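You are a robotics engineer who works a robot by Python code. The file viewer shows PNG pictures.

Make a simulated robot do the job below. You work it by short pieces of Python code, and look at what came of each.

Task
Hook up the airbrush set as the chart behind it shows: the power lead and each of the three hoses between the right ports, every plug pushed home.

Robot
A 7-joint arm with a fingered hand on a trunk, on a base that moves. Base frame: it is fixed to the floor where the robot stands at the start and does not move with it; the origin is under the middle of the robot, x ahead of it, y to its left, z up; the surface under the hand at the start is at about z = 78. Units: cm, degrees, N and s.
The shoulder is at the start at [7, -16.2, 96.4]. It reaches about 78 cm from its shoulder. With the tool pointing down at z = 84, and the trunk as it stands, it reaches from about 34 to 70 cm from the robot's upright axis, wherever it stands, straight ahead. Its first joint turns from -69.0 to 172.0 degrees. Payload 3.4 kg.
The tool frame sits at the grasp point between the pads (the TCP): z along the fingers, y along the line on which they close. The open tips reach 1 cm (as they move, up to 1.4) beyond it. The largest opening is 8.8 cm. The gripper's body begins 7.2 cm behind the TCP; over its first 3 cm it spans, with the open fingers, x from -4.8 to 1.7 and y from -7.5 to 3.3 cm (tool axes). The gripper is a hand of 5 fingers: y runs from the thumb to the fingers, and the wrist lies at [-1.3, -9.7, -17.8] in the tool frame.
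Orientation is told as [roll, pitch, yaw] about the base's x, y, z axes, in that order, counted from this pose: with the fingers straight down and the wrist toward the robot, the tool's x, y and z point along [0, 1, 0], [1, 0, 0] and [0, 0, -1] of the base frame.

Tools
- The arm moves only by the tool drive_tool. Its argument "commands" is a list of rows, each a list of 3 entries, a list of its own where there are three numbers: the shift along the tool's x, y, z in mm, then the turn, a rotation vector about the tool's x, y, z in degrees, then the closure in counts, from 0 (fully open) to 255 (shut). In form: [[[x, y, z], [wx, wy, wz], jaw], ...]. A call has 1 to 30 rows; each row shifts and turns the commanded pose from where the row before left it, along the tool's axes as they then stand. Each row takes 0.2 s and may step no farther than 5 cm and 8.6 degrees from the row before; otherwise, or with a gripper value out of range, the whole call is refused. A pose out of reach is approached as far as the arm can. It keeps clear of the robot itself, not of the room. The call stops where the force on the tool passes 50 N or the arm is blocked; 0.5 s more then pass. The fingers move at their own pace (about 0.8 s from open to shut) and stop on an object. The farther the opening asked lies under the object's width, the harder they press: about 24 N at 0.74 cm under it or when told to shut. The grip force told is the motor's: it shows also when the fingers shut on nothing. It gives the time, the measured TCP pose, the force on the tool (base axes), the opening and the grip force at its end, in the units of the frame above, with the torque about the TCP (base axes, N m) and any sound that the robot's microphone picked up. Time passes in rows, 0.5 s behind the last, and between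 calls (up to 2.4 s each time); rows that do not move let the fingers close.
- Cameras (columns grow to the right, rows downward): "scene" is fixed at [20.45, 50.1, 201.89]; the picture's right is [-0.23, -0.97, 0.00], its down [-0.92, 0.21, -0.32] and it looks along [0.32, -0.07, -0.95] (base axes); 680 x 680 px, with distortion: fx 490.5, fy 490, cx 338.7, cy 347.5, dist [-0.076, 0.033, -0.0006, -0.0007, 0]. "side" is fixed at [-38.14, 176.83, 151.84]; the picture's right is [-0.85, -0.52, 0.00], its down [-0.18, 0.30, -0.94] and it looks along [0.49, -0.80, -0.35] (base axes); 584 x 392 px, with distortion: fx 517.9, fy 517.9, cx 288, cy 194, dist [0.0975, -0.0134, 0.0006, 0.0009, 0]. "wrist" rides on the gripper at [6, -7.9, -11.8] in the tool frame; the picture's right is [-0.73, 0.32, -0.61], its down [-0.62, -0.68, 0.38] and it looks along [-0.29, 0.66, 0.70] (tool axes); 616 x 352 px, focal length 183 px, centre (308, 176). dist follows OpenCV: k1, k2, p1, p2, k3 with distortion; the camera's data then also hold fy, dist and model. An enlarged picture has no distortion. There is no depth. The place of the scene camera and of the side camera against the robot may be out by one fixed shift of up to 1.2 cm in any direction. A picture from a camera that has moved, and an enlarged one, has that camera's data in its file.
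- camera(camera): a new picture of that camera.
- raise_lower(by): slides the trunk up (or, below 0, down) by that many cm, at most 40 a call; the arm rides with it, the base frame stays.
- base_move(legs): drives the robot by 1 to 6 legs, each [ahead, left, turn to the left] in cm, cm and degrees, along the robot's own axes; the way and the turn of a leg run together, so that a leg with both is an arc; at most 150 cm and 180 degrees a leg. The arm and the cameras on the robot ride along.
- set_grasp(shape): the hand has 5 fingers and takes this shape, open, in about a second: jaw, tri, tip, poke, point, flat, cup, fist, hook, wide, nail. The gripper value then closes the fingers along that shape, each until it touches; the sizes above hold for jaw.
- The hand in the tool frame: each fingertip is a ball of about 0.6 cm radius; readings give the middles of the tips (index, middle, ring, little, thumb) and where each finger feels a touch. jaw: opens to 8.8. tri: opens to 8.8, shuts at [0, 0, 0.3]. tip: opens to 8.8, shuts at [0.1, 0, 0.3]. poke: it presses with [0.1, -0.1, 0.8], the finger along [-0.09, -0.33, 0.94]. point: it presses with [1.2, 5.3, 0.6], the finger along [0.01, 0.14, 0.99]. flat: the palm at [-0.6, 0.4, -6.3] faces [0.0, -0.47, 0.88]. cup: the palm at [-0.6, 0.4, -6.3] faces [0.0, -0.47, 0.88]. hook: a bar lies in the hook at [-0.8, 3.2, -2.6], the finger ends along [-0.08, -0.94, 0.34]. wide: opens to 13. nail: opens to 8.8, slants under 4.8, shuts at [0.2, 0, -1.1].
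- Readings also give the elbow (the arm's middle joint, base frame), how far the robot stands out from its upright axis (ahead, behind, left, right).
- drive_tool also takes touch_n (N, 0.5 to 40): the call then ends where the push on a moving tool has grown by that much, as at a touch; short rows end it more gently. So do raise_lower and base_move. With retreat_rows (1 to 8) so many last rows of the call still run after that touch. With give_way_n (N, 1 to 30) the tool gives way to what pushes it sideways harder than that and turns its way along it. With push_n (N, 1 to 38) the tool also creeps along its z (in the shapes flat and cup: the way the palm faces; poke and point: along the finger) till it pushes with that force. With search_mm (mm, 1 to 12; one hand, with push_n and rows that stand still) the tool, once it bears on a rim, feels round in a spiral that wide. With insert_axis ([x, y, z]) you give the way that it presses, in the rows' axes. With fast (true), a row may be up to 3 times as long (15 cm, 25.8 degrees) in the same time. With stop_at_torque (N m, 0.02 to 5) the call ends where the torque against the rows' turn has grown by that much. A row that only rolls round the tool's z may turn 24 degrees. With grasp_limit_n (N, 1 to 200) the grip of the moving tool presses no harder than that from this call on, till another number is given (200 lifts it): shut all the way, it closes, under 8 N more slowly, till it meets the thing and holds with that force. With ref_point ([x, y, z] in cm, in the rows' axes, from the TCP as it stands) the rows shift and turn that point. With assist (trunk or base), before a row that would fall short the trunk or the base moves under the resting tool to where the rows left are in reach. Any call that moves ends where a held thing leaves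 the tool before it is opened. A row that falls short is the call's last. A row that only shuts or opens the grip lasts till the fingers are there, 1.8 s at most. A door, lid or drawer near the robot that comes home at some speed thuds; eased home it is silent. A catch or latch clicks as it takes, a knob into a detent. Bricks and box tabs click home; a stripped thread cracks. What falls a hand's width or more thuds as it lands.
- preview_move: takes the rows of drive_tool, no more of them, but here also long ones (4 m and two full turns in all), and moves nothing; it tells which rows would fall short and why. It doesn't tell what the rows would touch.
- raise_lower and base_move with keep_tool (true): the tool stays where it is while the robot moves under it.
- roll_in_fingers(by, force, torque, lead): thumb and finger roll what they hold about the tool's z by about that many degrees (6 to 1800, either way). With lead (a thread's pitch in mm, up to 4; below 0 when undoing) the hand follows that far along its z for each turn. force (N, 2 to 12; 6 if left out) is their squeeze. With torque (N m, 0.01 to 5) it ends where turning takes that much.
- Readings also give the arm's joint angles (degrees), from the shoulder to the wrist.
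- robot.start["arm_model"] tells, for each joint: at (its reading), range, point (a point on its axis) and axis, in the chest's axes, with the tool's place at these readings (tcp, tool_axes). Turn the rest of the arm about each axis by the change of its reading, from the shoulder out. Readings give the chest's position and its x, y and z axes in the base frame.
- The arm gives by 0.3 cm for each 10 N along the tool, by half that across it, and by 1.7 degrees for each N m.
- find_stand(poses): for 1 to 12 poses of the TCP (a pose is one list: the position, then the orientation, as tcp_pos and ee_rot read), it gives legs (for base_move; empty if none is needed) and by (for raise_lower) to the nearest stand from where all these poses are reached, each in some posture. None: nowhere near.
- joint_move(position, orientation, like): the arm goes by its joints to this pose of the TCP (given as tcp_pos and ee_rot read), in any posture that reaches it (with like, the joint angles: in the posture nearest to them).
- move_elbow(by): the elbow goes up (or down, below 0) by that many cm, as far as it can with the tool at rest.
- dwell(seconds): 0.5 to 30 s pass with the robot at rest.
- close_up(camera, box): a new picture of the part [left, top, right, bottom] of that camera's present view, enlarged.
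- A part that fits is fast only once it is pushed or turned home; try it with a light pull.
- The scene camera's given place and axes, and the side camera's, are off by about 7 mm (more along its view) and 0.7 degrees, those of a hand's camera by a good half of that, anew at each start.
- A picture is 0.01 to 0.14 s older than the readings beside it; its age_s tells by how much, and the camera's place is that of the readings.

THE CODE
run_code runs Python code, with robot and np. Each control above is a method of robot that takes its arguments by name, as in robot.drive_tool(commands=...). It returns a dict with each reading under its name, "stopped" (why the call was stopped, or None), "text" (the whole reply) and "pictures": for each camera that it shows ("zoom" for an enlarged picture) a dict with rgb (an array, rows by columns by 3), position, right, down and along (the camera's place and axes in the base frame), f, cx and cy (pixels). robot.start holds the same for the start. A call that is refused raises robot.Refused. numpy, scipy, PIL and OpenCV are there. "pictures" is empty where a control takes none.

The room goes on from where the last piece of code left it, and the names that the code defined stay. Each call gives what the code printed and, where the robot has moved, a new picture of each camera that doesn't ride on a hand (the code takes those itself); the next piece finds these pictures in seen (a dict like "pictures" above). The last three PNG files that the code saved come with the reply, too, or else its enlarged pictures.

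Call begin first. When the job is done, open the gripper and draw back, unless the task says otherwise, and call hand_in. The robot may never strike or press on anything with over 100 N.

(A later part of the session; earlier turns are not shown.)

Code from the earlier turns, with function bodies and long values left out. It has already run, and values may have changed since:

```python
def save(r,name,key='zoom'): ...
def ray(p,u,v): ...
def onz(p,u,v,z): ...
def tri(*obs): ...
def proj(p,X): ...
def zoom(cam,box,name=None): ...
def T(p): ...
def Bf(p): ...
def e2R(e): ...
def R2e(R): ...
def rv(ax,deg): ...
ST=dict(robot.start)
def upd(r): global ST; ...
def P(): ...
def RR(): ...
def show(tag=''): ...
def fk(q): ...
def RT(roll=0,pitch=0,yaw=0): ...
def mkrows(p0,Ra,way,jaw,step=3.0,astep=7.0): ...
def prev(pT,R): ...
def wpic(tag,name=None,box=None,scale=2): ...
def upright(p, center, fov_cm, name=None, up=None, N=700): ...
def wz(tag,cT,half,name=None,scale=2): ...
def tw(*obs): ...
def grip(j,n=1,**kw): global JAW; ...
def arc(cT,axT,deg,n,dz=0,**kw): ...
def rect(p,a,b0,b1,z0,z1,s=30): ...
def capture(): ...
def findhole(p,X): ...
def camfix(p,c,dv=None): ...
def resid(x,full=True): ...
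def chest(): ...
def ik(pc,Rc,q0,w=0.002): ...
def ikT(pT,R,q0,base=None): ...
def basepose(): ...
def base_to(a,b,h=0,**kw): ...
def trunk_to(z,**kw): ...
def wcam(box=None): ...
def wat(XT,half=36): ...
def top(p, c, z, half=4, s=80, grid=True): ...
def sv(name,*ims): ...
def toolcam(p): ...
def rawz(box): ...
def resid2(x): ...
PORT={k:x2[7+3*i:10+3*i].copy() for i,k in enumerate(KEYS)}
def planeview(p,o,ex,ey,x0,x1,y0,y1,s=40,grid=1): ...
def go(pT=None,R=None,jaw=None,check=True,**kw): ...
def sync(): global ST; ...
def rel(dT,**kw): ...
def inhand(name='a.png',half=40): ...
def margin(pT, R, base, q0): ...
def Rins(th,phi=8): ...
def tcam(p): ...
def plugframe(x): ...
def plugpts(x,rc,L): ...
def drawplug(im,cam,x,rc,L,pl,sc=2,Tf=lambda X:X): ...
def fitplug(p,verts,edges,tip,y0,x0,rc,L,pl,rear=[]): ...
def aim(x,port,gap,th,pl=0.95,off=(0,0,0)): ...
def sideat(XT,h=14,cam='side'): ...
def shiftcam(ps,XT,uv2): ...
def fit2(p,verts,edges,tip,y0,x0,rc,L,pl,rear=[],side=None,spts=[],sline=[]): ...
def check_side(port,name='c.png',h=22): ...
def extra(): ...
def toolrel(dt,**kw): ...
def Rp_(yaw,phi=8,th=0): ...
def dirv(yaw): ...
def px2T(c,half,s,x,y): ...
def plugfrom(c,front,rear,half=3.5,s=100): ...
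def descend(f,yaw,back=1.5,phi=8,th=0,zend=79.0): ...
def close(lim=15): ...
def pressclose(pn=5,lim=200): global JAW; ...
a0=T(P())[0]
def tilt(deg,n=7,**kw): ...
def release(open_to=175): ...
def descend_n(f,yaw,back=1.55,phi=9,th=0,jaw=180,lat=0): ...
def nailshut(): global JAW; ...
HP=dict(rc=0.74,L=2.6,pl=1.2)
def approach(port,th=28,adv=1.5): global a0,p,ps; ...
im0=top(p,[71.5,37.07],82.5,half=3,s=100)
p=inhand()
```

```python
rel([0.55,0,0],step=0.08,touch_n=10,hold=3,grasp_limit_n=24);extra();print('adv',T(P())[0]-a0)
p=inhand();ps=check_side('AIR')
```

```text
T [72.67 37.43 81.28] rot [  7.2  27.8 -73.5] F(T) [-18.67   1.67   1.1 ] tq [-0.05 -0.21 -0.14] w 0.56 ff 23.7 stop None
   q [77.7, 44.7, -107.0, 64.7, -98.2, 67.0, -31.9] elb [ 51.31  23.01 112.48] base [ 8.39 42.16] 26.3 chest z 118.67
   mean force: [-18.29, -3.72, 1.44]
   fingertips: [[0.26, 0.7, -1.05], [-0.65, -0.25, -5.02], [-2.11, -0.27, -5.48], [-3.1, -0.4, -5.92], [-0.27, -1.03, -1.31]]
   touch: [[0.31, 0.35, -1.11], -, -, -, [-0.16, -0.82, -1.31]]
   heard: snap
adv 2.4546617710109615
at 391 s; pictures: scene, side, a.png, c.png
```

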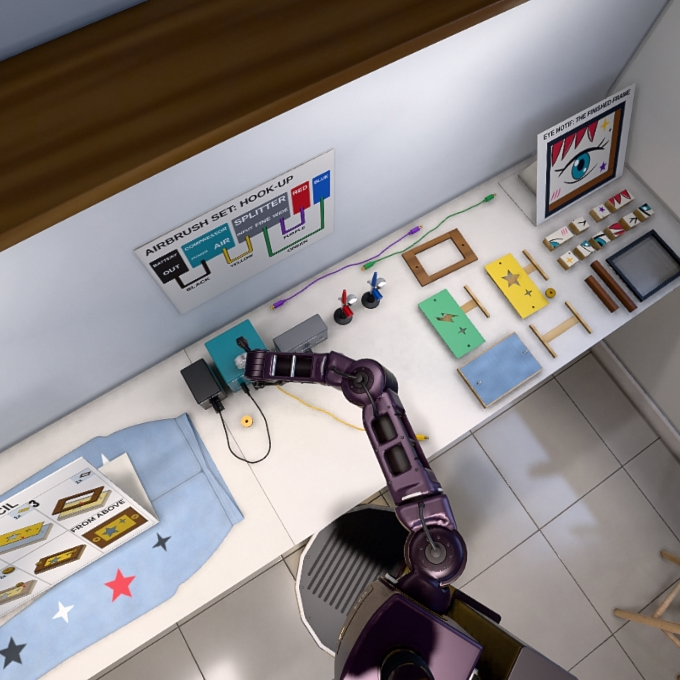

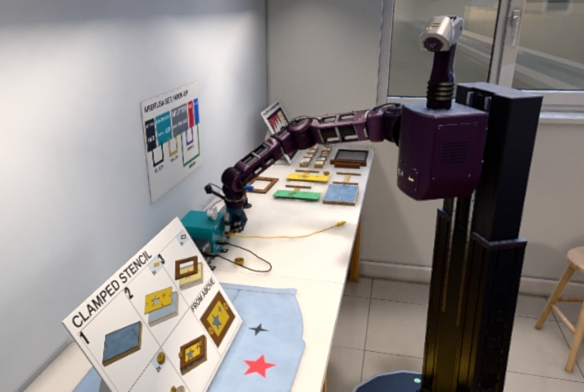

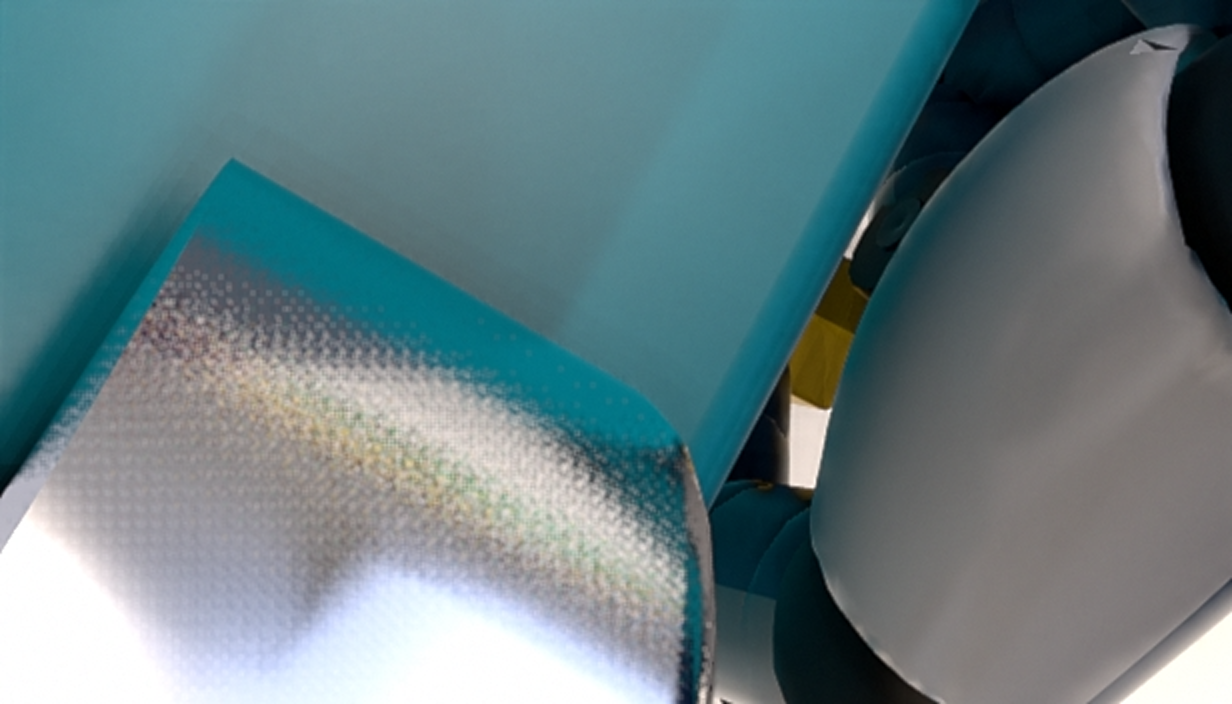

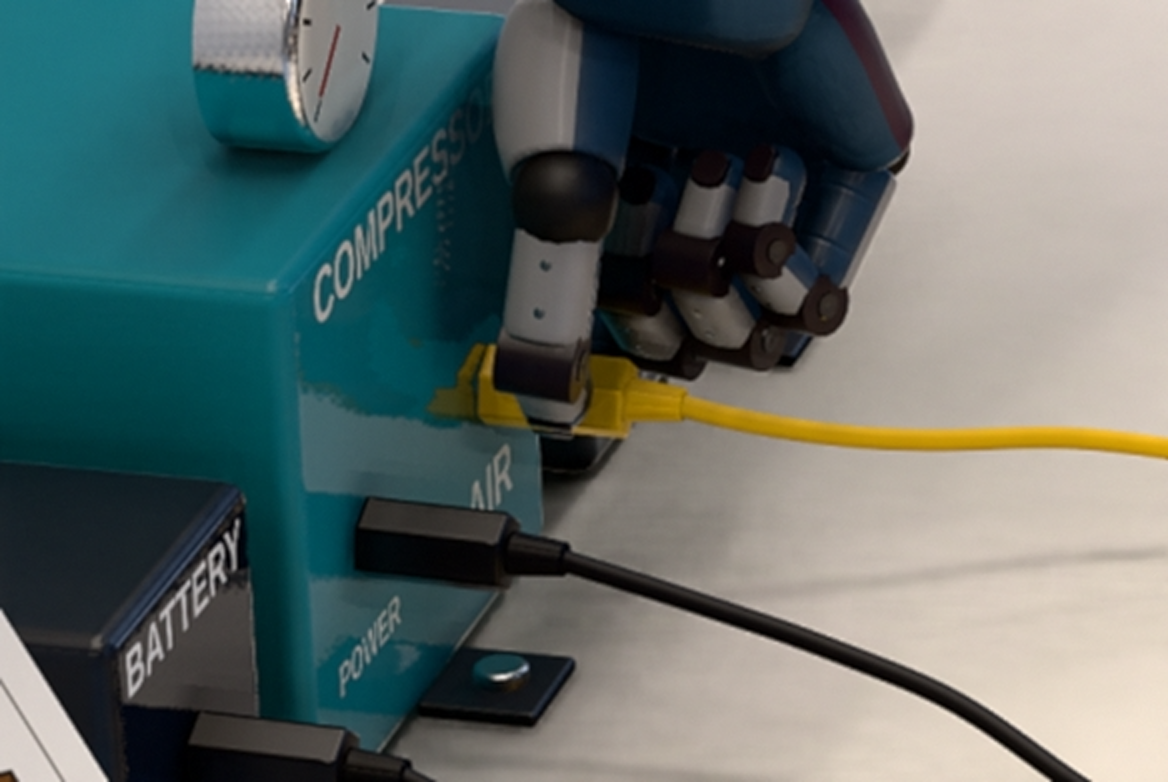

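```python
def release(open_to=178,unload=0.65):
    rel([-unload,0,0],step=0.1,hold=2)
    grip(205);grip(open_to)
    rel([-0.4,0,0],step=0.2)
    toolrel([0,0,-3.5],step=0.7,touch_n=4)
    rel([-4,0,5],step=1.5)
release()
ps=check_side('AIR')
go([60,30,94],RT(8,28,-120))
base_to(4,18,12)
trunk_to(122,keep_tool=True)
zs=sideat([42,14,78.6],40,'scene');sv('a.png',top(zs,[42,14],78.65,half=6,s=55))
```

```text
T [72.56 37.66 81.23] rot [  7.2  27.8 -73.4] F(T) [-7.93  0.3   1.1 ] tq [-0.02 -0.05 -0.09] w 0.56 ff 24.3 stop None
   q [77.9, 45.3, -107.1, 66.3, -98.8, 67.1, -30.9] elb [ 51.01  22.94 112.7 ] base [ 8.41 42.17] 26.3 chest z 118.62
 T [72.71 37.62 81.11] rot [  7.1  27.9 -73.5] F(T) [-0.54 -0.03  1.2 ] tq [-0.02  0.02 -0.03] w 1.72 ff 0.1 stop None
   q [78.0, 45.3, -107.1, 66.5, -98.9, 67.0, -30.8] elb [ 51.15  22.73 113.07] base [ 8.41 42.17] 26.3 chest z 118.74
   mean force: [-1.83, -0.51, 0.71]
   fingertips: [[0.18, 1.48, -1.0], [-0.65, -0.34, -4.29], [-2.09, -0.5, -5.05], [-3.11, -0.47, -5.61], [0.07, -1.4, -1.27]]
   touch: [-, [-0.9, 0.01, -2.25], -, -, -]
 T [72.7  37.57 81.14] rot [  7.1  27.9 -73.5] F(T) [ 0.49 -1.33 -0.2 ] tq [0.02 0.   0.01] w 2.62 ff 0.0 stop None
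   q [78.0, 45.4, -107.1, 66.5, -98.9, 67.1, -30.8] elb [ 51.15  22.73 113.07] base [ 8.39 42.16] 26.3 chest z 118.74
   mean force: [0.09, -0.53, 0.69]
   fingertips: [[0.12, 1.97, -1.01], [-0.82, -0.39, -4.02], [-2.13, -0.57, -4.69], [-3.08, -0.58, -5.29], [0.11, -2.07, -1.29]]
   touch: [-, [-0.9, -0.13, -2.11], -, -, -]
 T [72.35 37.47 81.15] rot [  7.1  28.2 -73.3] F(T) [-0.28  0.1  -0.2 ] tq [ 0.01  0.02 -0.01] w 2.66 ff 0.1 stop None
   q [78.1, 45.8, -107.2, 67.5, -99.2, 67.1, -30.1] elb [ 51.29  22.41 112.96] base [ 8.39 42.16] 26.3 chest z 118.74
 T [71.87 35.79 84.27] rot [  7.1  28.2 -73.3] F(T) [-0.27  1.05  0.  ] tq [-0.01 -0.01 -0.02] w 2.66 ff 0.0 stop None
   q [81.8, 51.0, -106.9, 74.4, -99.7, 70.4, -29.5] elb [ 50.75  19.76 114.94] base [ 8.39 42.16] 26.3 chest z 118.74
 T [68.07 35.97 89.04] rot [  7.2  28.  -73.3] F(T) [-0.34  0.86  0.4 ] tq [ 0.01 -0.03 -0.01] w 2.66 ff 0.1 stop None
   q [93.8, 56.4, -116.0, 91.1, -98.0, 72.9, -20.2] elb [ 50.01  17.08 119.62] base [ 8.39 42.16] 26.3 chest z 119.19
 T [60.07 30.1  94.25] rot [   8.    28.1 -101.2] F(T) [-0.01 -0.63 -0.1 ] tq [ 0.02 -0.05 -0.03] w 2.66 ff 0.0 stop None
   q [117.3, 70.1, -132.7, 116.3, -94.2, 81.1, 14.7] elb [ 45.3   10.36 122.88] base [ 8.39 42.16] 26.3 chest z 118.75
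base T [50.76 -6.65 94.38] rot [   7.9   28.1 -115.7] F(T) [ 0.38  0.19 -0.1 ] tq [0.02 0.02 0.  ] w 2.66 ff 0.1 stop None
   q [117.3, 70.1, -132.7, 116.3, -94.2, 81.2, 14.5] elb [ 31.5  -21.8  122.83] base [ 3.88 18.01] 11.5 chest z 118.75
trunk T [50.79 -6.65 94.35] rot [   7.9   28.  -115.7] F(T) [-0.41  0.35  0.4 ] tq [-0.01 -0.02  0.  ] w 2.66 ff 0.1 stop None
   q [112.9, 68.5, -134.8, 114.9, -97.1, 75.7, 15.9] elb [ 32.51 -21.64 125.51] base [ 3.88 18.01] 11.5 chest z 121.91
at 404 s; pictures: scene, side, c.png, a.png
```

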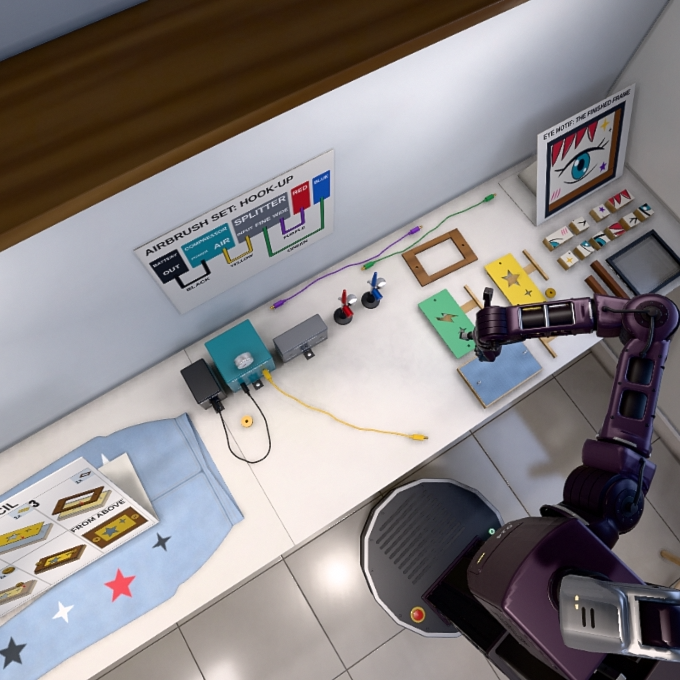

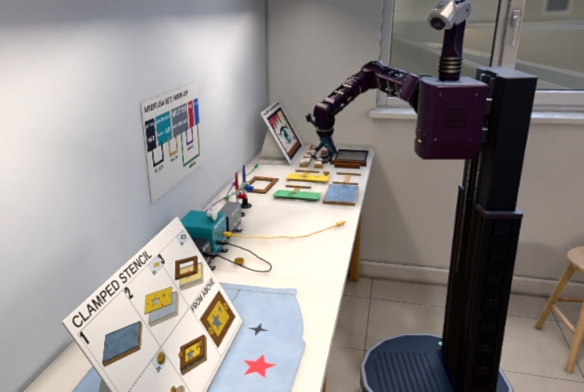

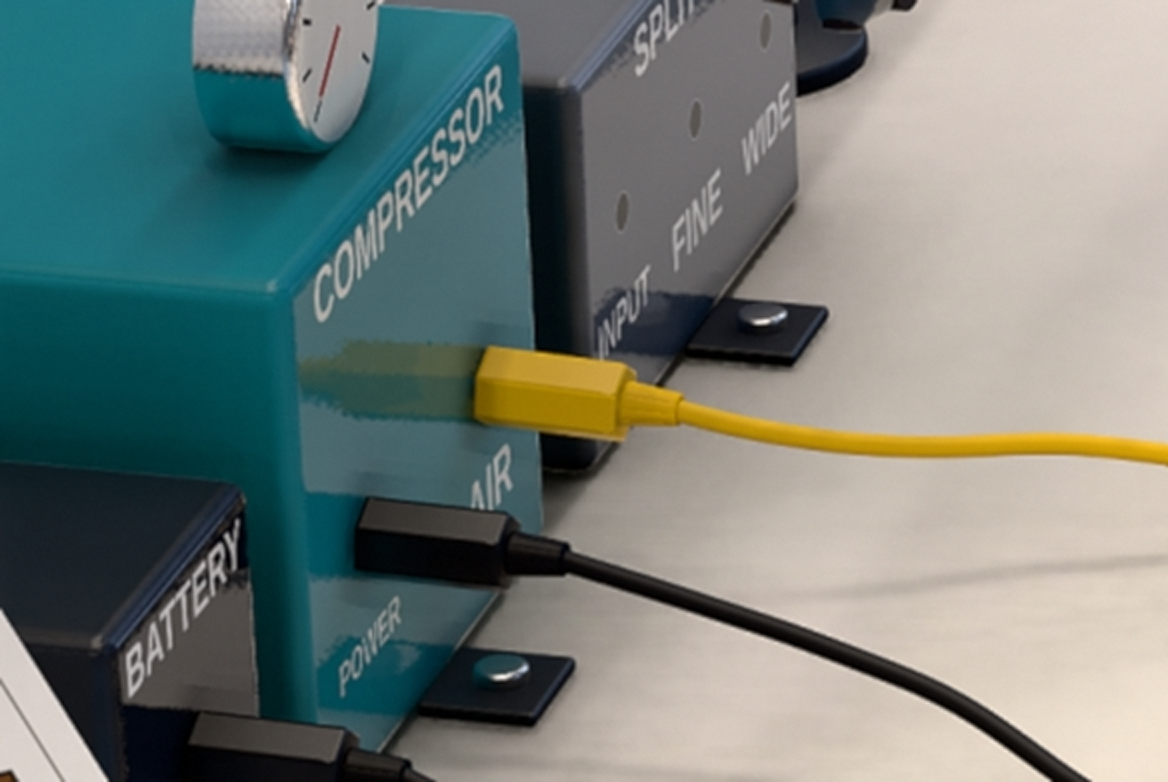

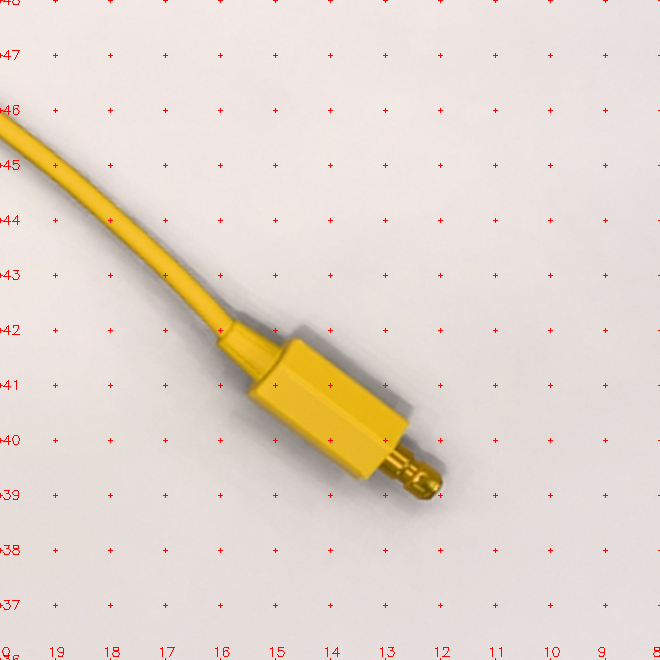

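```python
go([47,14,92],RT(8,20,190))
go(np.array([40.1,13.2,82.5])-3.2*dirv(144),Rp_(144,9),jaw=180)
c=[40.1,13.2];p=wat(c+[78.6],40);sv('b.png',top(p,c,78.68,half=3.5,s=100))
```

```text
T [46.96 13.99 92.03] rot [   8.    20.1 -151.1] F(T) [-0.57 -0.44 -0.5 ] tq [ 0.02 -0.03 -0.02] w 2.66 ff 0.1 stop None
   q [97.6, 30.0, -122.3, 104.5, -75.1, 72.5, 72.3] elb [ 44.19  -4.21 124.64] base [ 3.88 18.01] 11.5 chest z 122.26
 T [42.08 15.62 82.4 ] rot [  9.1   0.3 163. ] F(T) [ 0.23  0.66 -0.3 ] tq [-0.02 -0.02  0.03] w 2.66 ff 0.1 stop None
   q [77.4, 33.2, -117.6, 87.3, -56.4, 60.0, 86.2] elb [ 42.94  -5.82 115.04] base [ 3.88 18.01] 11.5 chest z 122.26
at 409 s; pictures: scene, side, b.png
```

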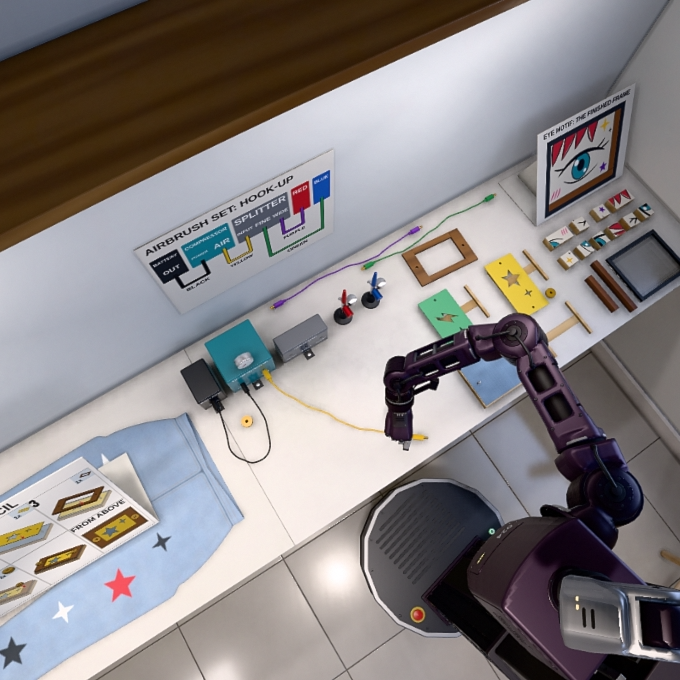

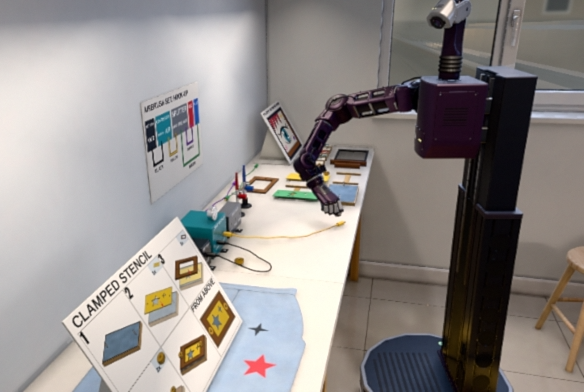

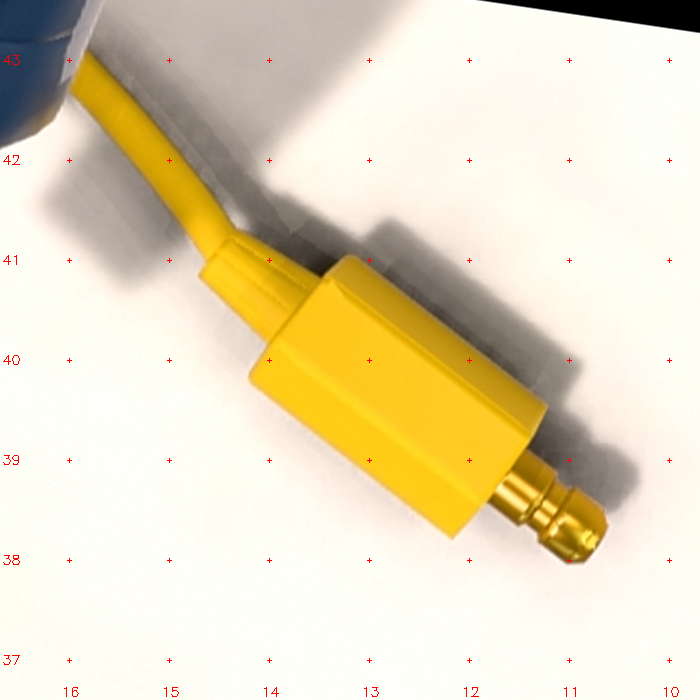

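```python
f,yaw=plugfrom(c,(501,471),(297,313))
g=descend_n(f,yaw,jaw=176,phi=9,back=1.5,lat=-0.05)
nailshut()
p=inhand()
```

```text
front [38.89 11.69] yaw -217.75813314108376 len 2.5803100588882706
 T [39.48 13.14 79.96] rot [  9.1  -0.2 161.6] F(T) [ 0.32 -0.   -0.1 ] tq [0.01 0.01 0.  ] w 2.66 ff 0.1 stop None
   q [74.3, 37.3, -119.5, 91.1, -59.1, 55.3, 85.7] elb [ 41.68  -7.75 114.12] base [ 3.88 18.01] 11.5 chest z 122.25
 T [39.94 13.01 78.26] rot [  9.   -0.3 161.1] F(T) [-1.01 -0.18  0.9 ] tq [ 0.    0.04 -0.01] w 2.66 ff 0.1 stop None
   q [71.9, 36.5, -119.1, 87.5, -58.6, 55.1, 83.4] elb [ 41.7   -7.47 112.87] base [ 3.88 18.01] 11.5 chest z 122.25
 T [39.67 12.89 77.88] rot [  8.9   0.2 161.1] F(T) [ 0.16 -0.16 -0.4 ] tq [ 0.02 -0.01 -0.01] w 2.66 ff 0.0 stop None
   q [71.5, 36.2, -119.4, 87.6, -59.3, 54.3, 83.8] elb [ 41.35  -7.83 112.6 ] base [ 3.88 18.01] 11.5 chest z 122.25
 T [39.58 13.06 77.52] rot [  8.9   0.2 161.1] F(T) [-0.51  0.07  4.1 ] tq [-0.   -0.01  0.03] w 2.68 ff 0.2 stop None
   q [71.0, 35.9, -119.3, 86.9, -59.3, 54.2, 83.3] elb [ 41.33  -7.43 112.41] base [ 3.88 18.01] 11.5 chest z 122.26
   mean force: [-0.18, 0.0, 2.05]
   fingertips: [[0.19, 1.94, -1.02], [-0.78, -0.28, -4.01], [-2.13, -0.57, -4.69], [-2.93, -0.65, -5.28], [0.19, -1.96, -1.09]]
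   touch: [[-0.08, 1.62, -0.51], -, -, -, [-0.23, -1.56, -0.49]]
 T [39.61 13.03 77.49] rot [  8.9   0.3 161.1] F(T) [1.71 0.05 2.7 ] tq [-0.01 -0.01  0.02] w 0.95 ff 5.1 stop None
   q [71.0, 35.9, -119.4, 86.9, -59.3, 54.1, 83.4] elb [ 41.33  -7.43 112.41] base [ 3.89 18.  ] 11.5 chest z 122.26
   mean force: [0.35, 0.01, 2.67]
   fingertips: [[0.26, 0.75, -1.03], [-0.72, -0.28, -4.7], [-2.1, -0.56, -5.26], [-3.17, -0.53, -5.66], [0.11, -1.52, -1.18]]
   touch: [[0.24, 0.31, -1.21], -, -, -, [0.09, -1.07, -1.07]]
 T [39.67 12.91 78.88] rot [  8.9   0.2 161.2] F(T) [-0.04 -0.41  0.4 ] tq [-0.03  0.   -0.01] w 1.03 ff 2.3 stop None
   q [73.0, 37.1, -119.5, 89.8, -59.6, 54.6, 85.2] elb [ 41.46  -8.1  113.36] base [ 3.88 18.01] 11.5 chest z 122.25
   mean force: [-0.36, 0.31, 0.03]
   fingertips: [[0.32, 0.71, -0.96], [-0.73, -0.33, -4.61], [-2.08, -0.49, -5.13], [-3.06, -0.49, -5.65], [0.2, -1.55, -1.26]]
   touch: [[0.27, 0.29, -1.19], -, -, -, [0.19, -1.2, -1.04]]
at 418 s; pictures: scene, side, b.png, a.png
```

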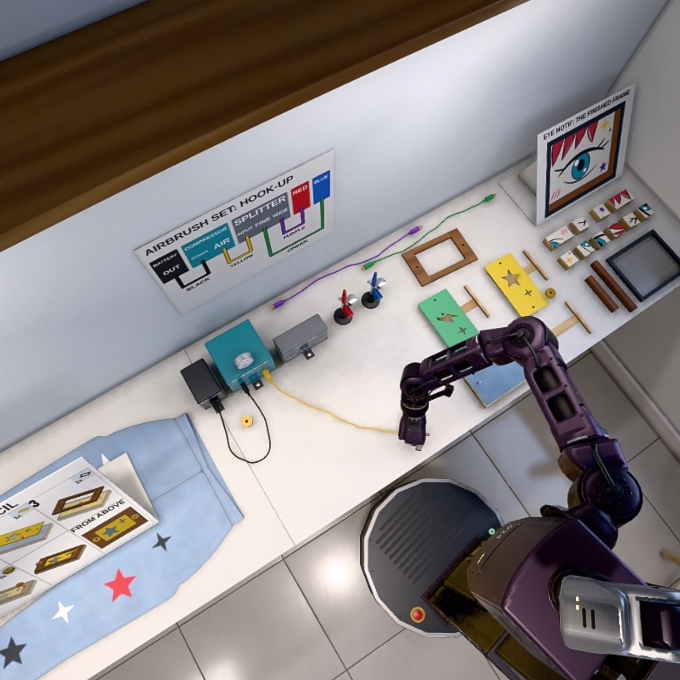

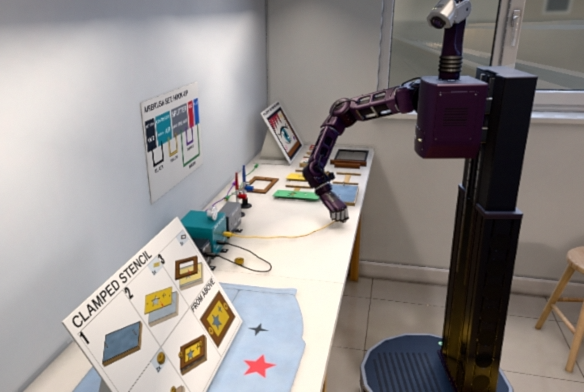

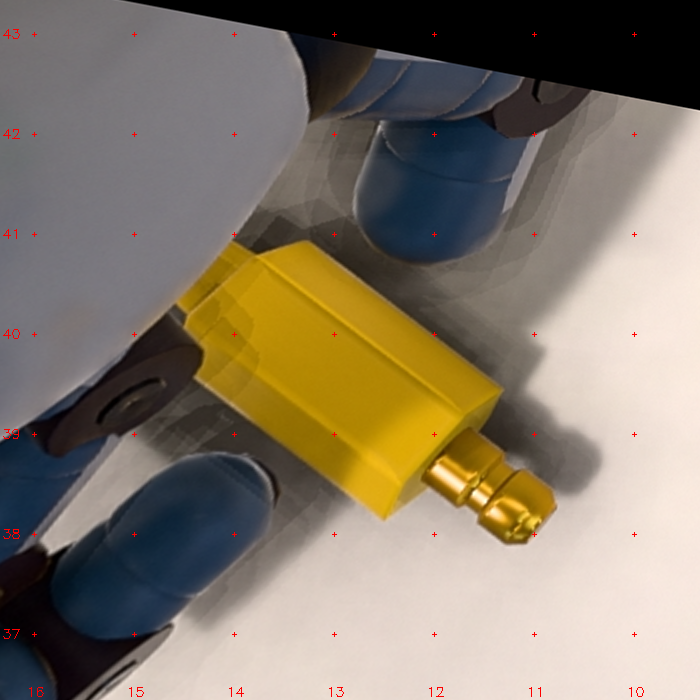

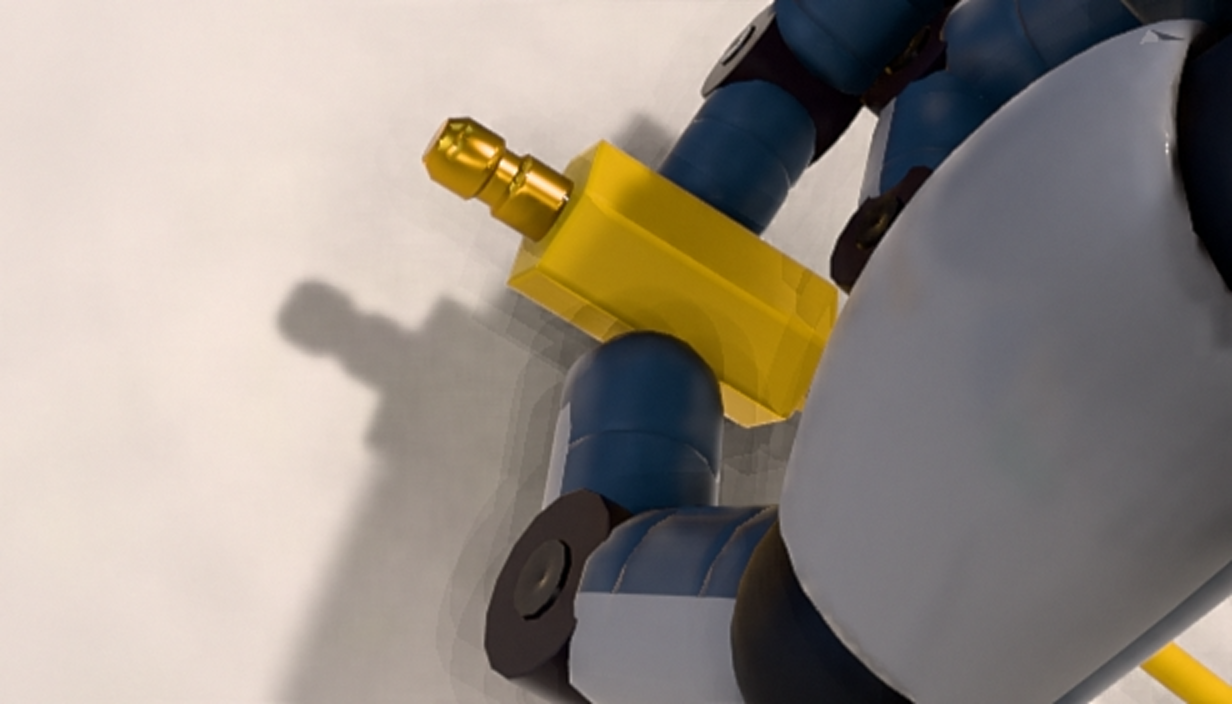

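```python
def firm(target=10):
    for lim in (8,11,14,18,22,24):
        grip(255,3,grasp_limit_n=lim)
        if ST['finger_force']>target: break
rel([1.5,1,0],step=0.4)
firm(10)
if ST['grip_width']>0.4:
    go([44,14,82],Rp_(160,9,5),step=1,astep=4)
    go([52,16,83.5],Rp_(205,9,15),step=1.2,astep=4)
    base_to(8,32,26,keep_tool=True)
    go([59,22,84],Rp_(245,9,25),step=1.2,astep=4)
    go([65,28.5,83],Rp_(270,9,28),step=1.2,astep=4);extra()
sync();p=inhand()
```

```text
T [41.1  14.01 78.88] rot [  8.9   0.2 161.1] F(T) [ 0.32  0.31 -0.3 ] tq [ 0.02 -0.01  0.02] w 1.03 ff 2.5 stop None
   q [72.6, 34.6, -118.0, 85.1, -57.8, 56.9, 83.5] elb [ 41.95  -6.58 113.02] base [ 3.88 18.01] 11.5 chest z 122.25
 T [41.08 14.02 78.87] rot [  8.9   0.2 161.2] F(T) [ 0.57  0.12 -0.3 ] tq [-0.02  0.02 -0.01] w 0.97 ff 3.4 stop None
   q [72.6, 34.6, -118.0, 85.1, -57.8, 56.9, 83.5] elb [ 41.95  -6.58 113.02] base [ 3.88 18.01] 11.5 chest z 122.25
   mean force: [-0.23, -0.02, -0.02]
   fingertips: [[0.32, 0.71, -0.96], [-0.73, -0.33, -4.61], [-2.08, -0.46, -5.13], [-3.06, -0.49, -5.65], [0.09, -1.62, -1.18]]
   touch: [[0.29, 0.27, -1.21], -, -, -, [0.12, -1.12, -0.91]]
 T [41.09 14.02 78.87] rot [  8.9   0.2 161.2] F(T) [-0.41  0.35  0.6 ] tq [-0.01  0.   -0.02] w 0.68 ff 5.1 stop None
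   q [72.6, 34.6, -118.0, 85.1, -57.8, 56.9, 83.5] elb [ 41.95  -6.58 113.02] base [ 3.88 18.01] 11.5 chest z 122.25
   mean force: [-0.18, -0.03, -0.13]
   fingertips: [[0.32, 0.71, -0.96], [-0.68, -0.22, -4.74], [-2.09, -0.44, -5.26], [-3.05, -0.46, -5.79], [0.22, -1.47, -1.07]]
   touch: [[0.3, 0.36, -1.09], -, -, -, [0.19, -1.15, -1.06]]
 T [41.09 14.02 78.87] rot [  8.9   0.2 161.1] F(T) [-0.82 -0.24  0.3 ] tq [-0.   -0.06 -0.02] w 0.57 ff 5.9 stop None
   q [72.6, 34.6, -118.0, 85.1, -57.8, 56.9, 83.5] elb [ 41.95  -6.58 113.02] base [ 3.88 18.01] 11.5 chest z 122.25
   mean force: [0.15, 0.1, 0.03]
   fingertips: [[0.28, 0.56, -1.02], [-0.73, -0.18, -4.94], [-2.13, -0.25, -5.52], [-2.98, -0.39, -5.82], [0.22, -1.47, -1.07]]
   touch: [[0.28, 0.31, -1.07], -, -, -, [0.15, -0.97, -0.94]]
 T [41.09 14.02 78.87] rot [  8.9   0.2 161.2] F(T) [ 0.18 -0.7  -0.4 ] tq [ 0.01  0.02 -0.02] w 0.56 ff 8.1 stop None
   q [72.6, 34.6, -118.0, 85.1, -57.8, 56.9, 83.5] elb [ 41.95  -6.58 113.02] base [ 3.88 18.01] 11.5 chest z 122.25
   mean force: [0.08, -0.36, -0.47]
   fingertips: [[0.28, 0.56, -1.02], [-0.73, -0.18, -4.94], [-2.13, -0.25, -5.52], [-2.98, -0.39, -5.82], [0.09, -1.39, -1.15]]
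   touch: [[0.34, 0.32, -1.1], -, -, -, [0.04, -1.02, -0.95]]
 T [41.09 14.02 78.87] rot [  8.9   0.2 161.2] F(T) [-1.02 -0.5   0.4 ] tq [-0.   -0.03  0.02] w 0.59 ff 9.5 stop None
   q [72.6, 34.6, -118.0, 85.1, -57.8, 56.9, 83.5] elb [ 41.95  -6.58 113.02] base [ 3.88 18.01] 11.5 chest z 122.25
   mean force: [0.02, 0.05, 0.1]
   fingertips: [[0.44, 0.56, -0.97], [-0.73, -0.18, -4.94], [-2.13, -0.25, -5.52], [-2.98, -0.39, -5.82], [0.24, -1.36, -1.21]]
   touch: [[0.34, 0.3, -1.06], -, -, -, [0.21, -1.07, -1.17]]
 T [41.09 14.02 78.87] rot [  8.9   0.2 161.1] F(T) [-0.1  -0.28 -0.7 ] tq [ 0.01 -0.    0.  ] w 0.6 ff 11.0 stop None
   q [72.6, 34.6, -118.0, 85.1, -57.8, 56.9, 83.5] elb [ 41.95  -6.58 113.02] base [ 3.88 18.01] 11.5 chest z 122.25
   mean force: [-0.22, 0.3, -0.55]
   fingertips: [[0.44, 0.56, -0.97], [-0.73, -0.18, -4.94], [-2.13, -0.25, -5.52], [-2.98, -0.39, -5.82], [0.12, -1.38, -1.18]]
   touch: [[0.4, 0.31, -1.08], -, -, -, [0.18, -1.04, -1.07]]
 T [43.98 13.95 82.02] rot [  8.9   4.9 178.9] F(T) [-1.08 -0.05 -0.2 ] tq [0.   0.01 0.03] w 0.63 ff 10.3 stop None
   q [79.0, 29.8, -119.2, 84.3, -62.3, 67.0, 76.8] elb [ 43.1   -3.9  115.58] base [ 3.88 18.01] 11.5 chest z 122.25
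 T [51.88 16.02 83.59] rot [   8.9   14.9 -135.9] F(T) [ 0.47 -0.16 -0.2 ] tq [0.02 0.03 0.  ] w 0.64 ff 11.0 stop None
   q [85.0, 16.8, -124.8, 75.6, -74.7, 75.1, 44.7] elb [ 45.08   3.01 118.31] base [ 3.88 18.01] 11.5 chest z 122.5
base T [51.99 16.31 83.62] rot [   9.1   14.9 -135.4] F(T) [0.32 0.31 0.  ] tq [-0.02 -0.    0.03] w 0.54 ff 10.7 stop None
   q [95.7, 59.5, -141.6, 107.6, -89.7, 65.5, 49.1] elb [ 48.2    5.19 121.86] base [ 7.81 31.9 ] 26.2 chest z 122.51
 T [59.   22.01 84.  ] rot [  9.1  24.8 -95.9] F(T) [-0.22 -0.35  0.3 ] tq [-0.02  0.01 -0.01] w 0.54 ff 10.9 stop None
   q [99.3, 57.6, -137.2, 108.3, -103.6, 65.2, 20.2] elb [ 49.04   6.03 120.6 ] base [ 7.81 31.9 ] 26.2 chest z 119.65
 T [65.01 28.51 83.05] rot [  9.3  28.1 -71.1] F(T) [-0.51  0.07  0.1 ] tq [ 0.04 -0.04  0.  ] w 0.54 ff 10.5 stop None
   q [94.3, 49.0, -130.9, 93.2, -100.9, 58.9, -9.0] elb [ 50.7   10.76 118.92] base [ 7.81 31.9 ] 26.2 chest z 119.16
   fingertips: [[0.44, 0.56, -0.97], [-0.73, -0.18, -4.94], [-2.13, -0.25, -5.52], [-2.98, -0.39, -5.82], [0.35, -1.34, -1.1]]
   touch: [[0.52, 0.31, -1.04], -, -, -, [0.35, -1.05, -1.12]]
at 440 s; pictures: scene, side, a.png
```

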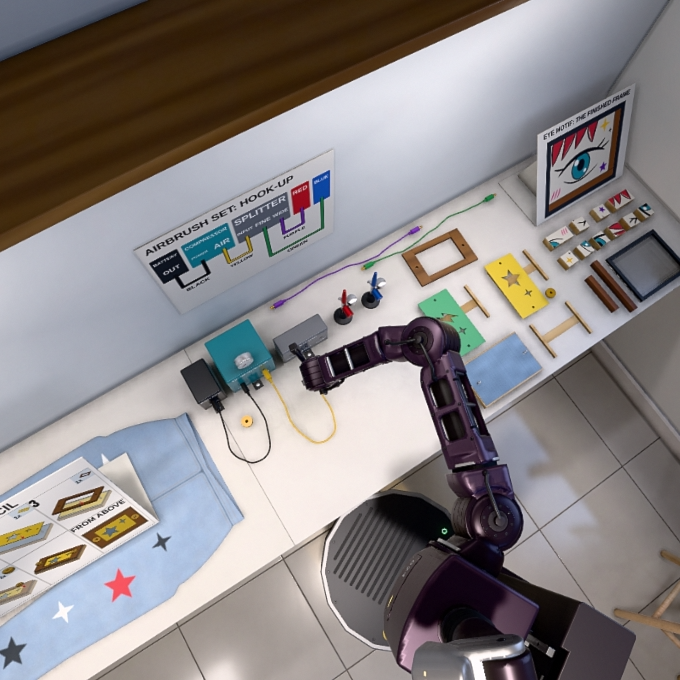

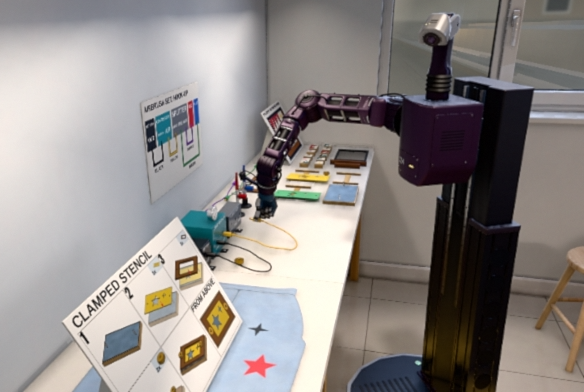

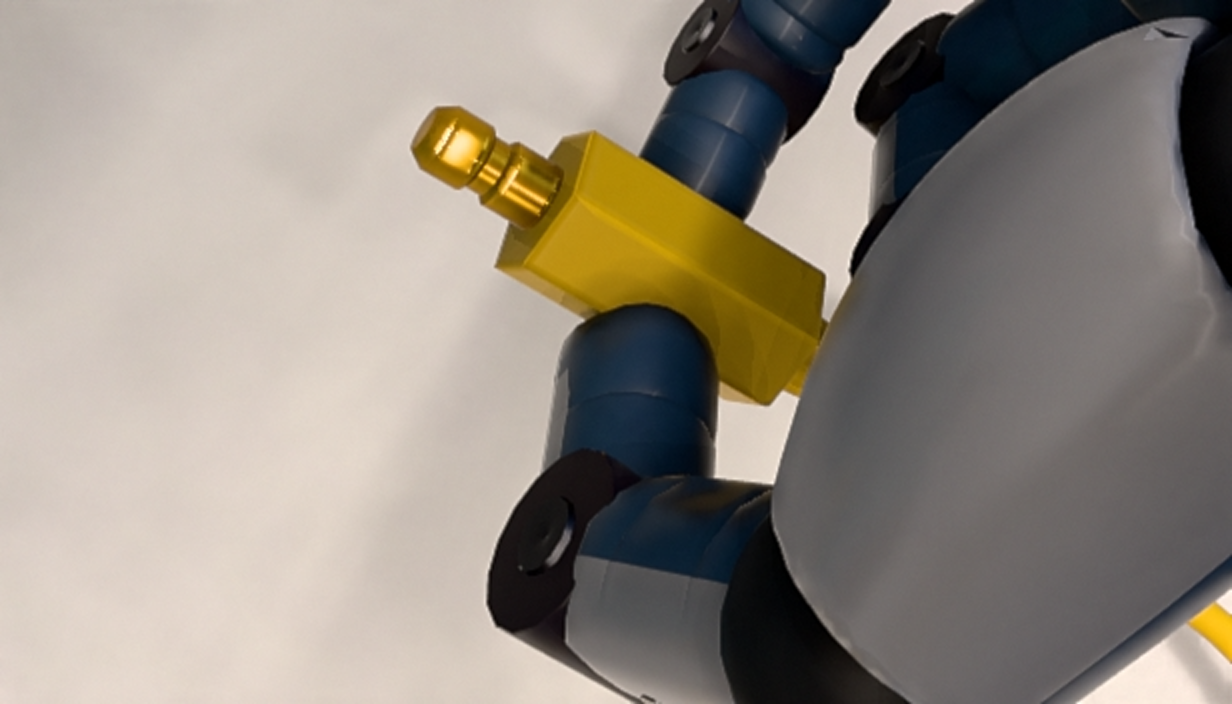

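```python
obs=dict(verts=[(565,139),(597,131),(581,197),(523,264),(494,266),(510,224)],edges=[(745,222),(580,316)],tip=(424,131),rear=[(826,272),(822,340),(769,407)])
XP=fit2(p,y0=-0.36,x0=[1.8,-0.3,-1,0,5],**HP,**obs)
PORT['INPUT']=np.array([73.9,29.3,82.5]);PORT['FINE']=np.array([73.9,24.8,82.5]);PORT['WIDE']=np.array([73.9,20.3,82.5])
def pre(port,th=28):
    global p,ps
    pT,R=aim(XP,port,2.0,th,pl=1.2);print(pT)
    go(pT,R,step=1,astep=3,touch_n=4);sync();extra()
    p=inhand();ps=check_side(port)
pre('INPUT')
```

```text
fit [ 1.69 -0.42 -0.95 -4.82  3.97 15.08] cost 20.5 tip(T) [67.96 28.24 84.45] dir [0.99 0.03 0.12]
[69.05 29.55 81.42]
 T [68.75 29.53 81.4 ] rot [  1.2  28.  -76.5] F(T) [-0.25  0.19 -0.8 ] tq [ 0.01 -0.03  0.  ] w 0.58 ff 11.0 stop None
   q [85.0, 42.1, -121.4, 70.6, -87.5, 63.5, -27.6] elb [ 51.45  14.46 115.86] base [ 7.81 31.9 ] 26.2 chest z 119.52
   fingertips: [[0.44, 0.56, -0.97], [-0.73, -0.18, -4.94], [-2.13, -0.25, -5.52], [-2.98, -0.39, -5.82], [0.38, -1.43, -1.18]]
   touch: [[0.49, 0.36, -1.06], -, -, -, [0.4, -1.01, -1.13]]
at 442 s; pictures: scene, side, b.png, a.png, c.png
```

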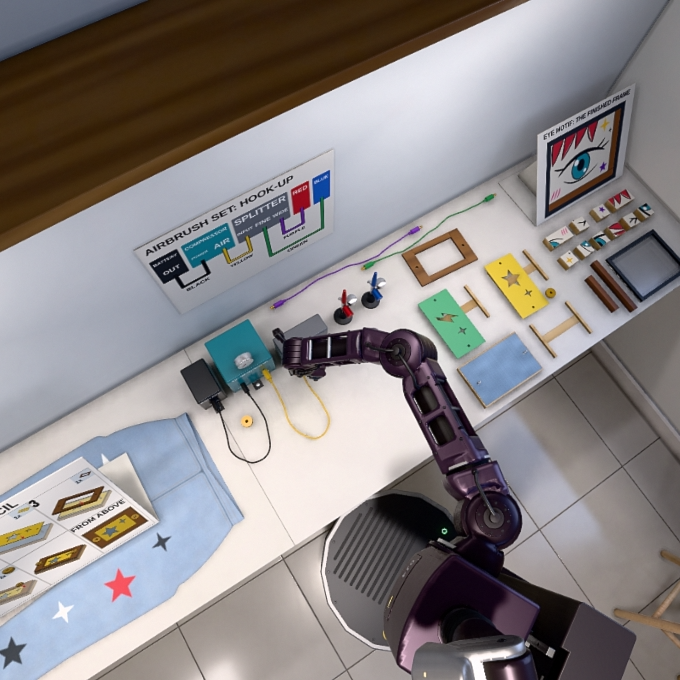

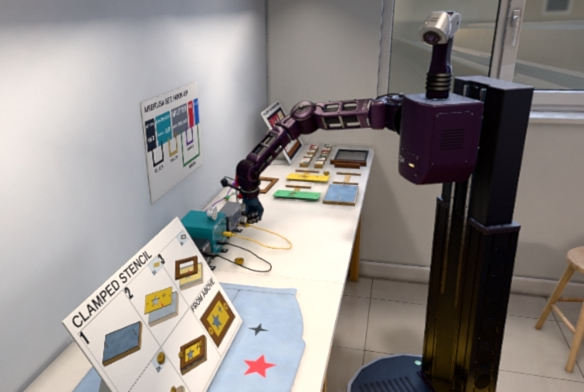

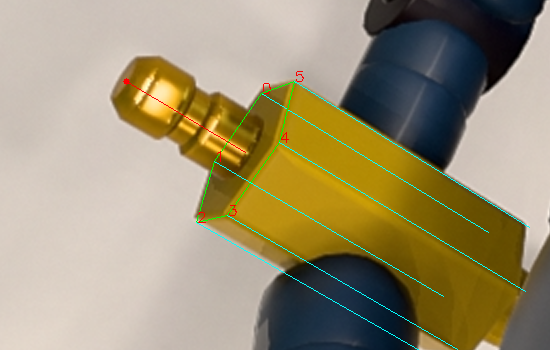

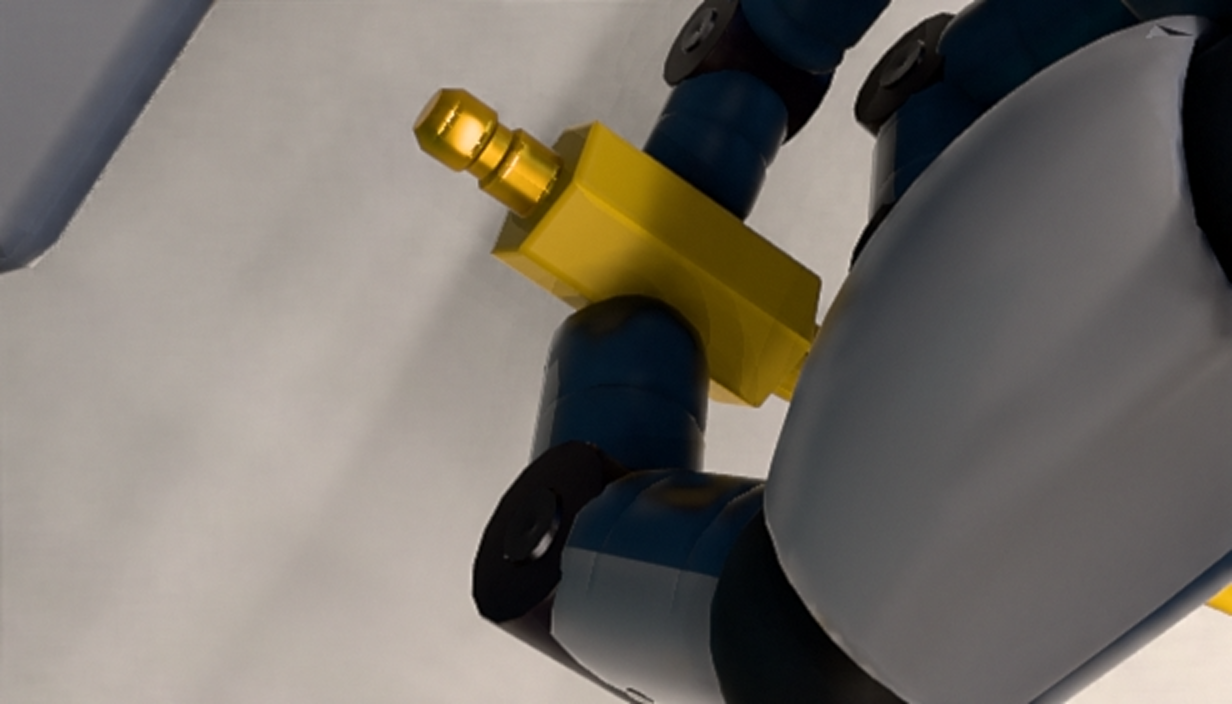

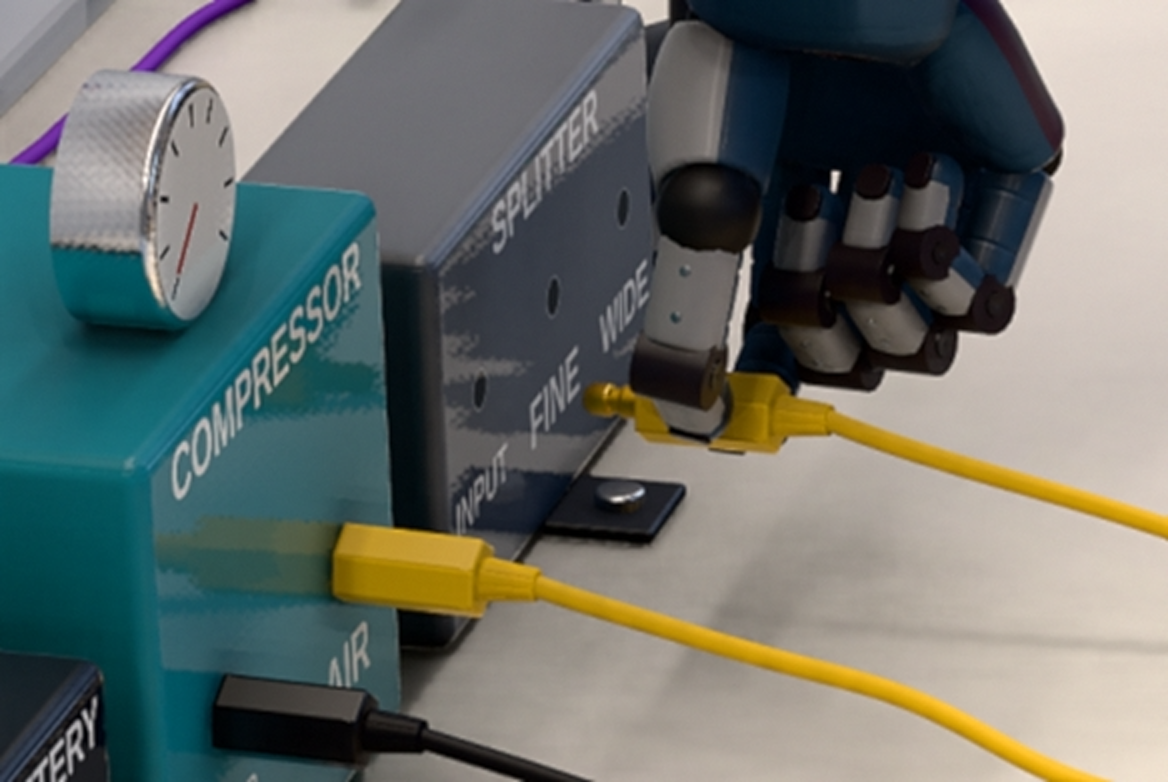

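```python
obs=dict(verts=[(566,131),(598,121),(577,186),(520,252),(491,253),(510,212)],edges=[(745,222),(572,308)],tip=(426,114),rear=[(822,280),(815,345),(757,408)])
XP=fit2(p,y0=-0.34,x0=XP,side=shiftcam(ps,PORT['INPUT'],(480,391)),sline=[(589,399),(830,420)],**HP,**obs)
approach('INPUT')
sv('a.png',top(p,[71.5,29.3],82.5,half=3,s=110))
```

```text
side shift cm [-0.03 -0.06]
fit [ 1.75 -0.36 -0.97 -1.93  3.74 14.39] cost 16.0 tip(T) [71.83 29.22 82.5 ] dir [ 1.   -0.04 -0.02]
[70.51 29.54 81.4 ]
 T [70.36 29.53 81.31] rot [  2.3  28.1 -73.3] F(T) [0.92 0.21 0.  ] tq [ 0.01 -0.   -0.01] w 0.57 ff 10.5 stop None
   q [83.9, 40.8, -120.6, 65.8, -87.0, 62.9, -33.0] elb [ 51.75  15.19 115.29] base [ 7.81 31.9 ] 26.2 chest z 119.52
at [-0.03 -0.   -0.11]
 T [70.51 29.4  81.33] rot [  2.3  28.1 -73.3] F(T) [-0.41  0.04 -0.1 ] tq [-0.05 -0.05  0.  ] w 0.57 ff 10.9 stop None
   q [83.8, 40.6, -120.5, 65.1, -86.8, 63.0, -33.5] elb [ 51.65  14.98 115.45] base [ 7.81 31.9 ] 26.2 chest z 119.52
 T [71.63 29.57 81.26] rot [  2.3  28.1 -73.3] F(T) [-1.96 -0.17 -0.4 ] tq [-0.01 -0.04 -0.02] w 0.45 ff 23.8 stop stopped in row 16: the force on the tool changed by as much as was asked; the commanded pose now lies on the row's line, as far along as the tool got
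   q [82.7, 38.9, -119.4, 59.9, -85.3, 63.5, -37.1] elb [ 51.64  15.94 115.18] base [ 7.81 31.9 ] 26.2 chest z 119.52
   mean force: [-4.44, -1.46, -0.31]
   fingertips: [[0.36, 0.58, -1.11], [-0.73, -0.18, -4.94], [-2.13, -0.25, -5.52], [-2.98, -0.39, -5.82], [0.19, -1.27, -1.27]]
   touch: [[0.29, 0.27, -1.07], -, -, -, [0.22, -1.01, -1.15]]
   stopped in row 16: the force on the tool changed by as much as was asked; the commanded pose now lies on the row's line, as far along as the tool got
adv 1.1467640503767456
at 448 s; pictures: scene, side, b.png, c.png, a.png
```

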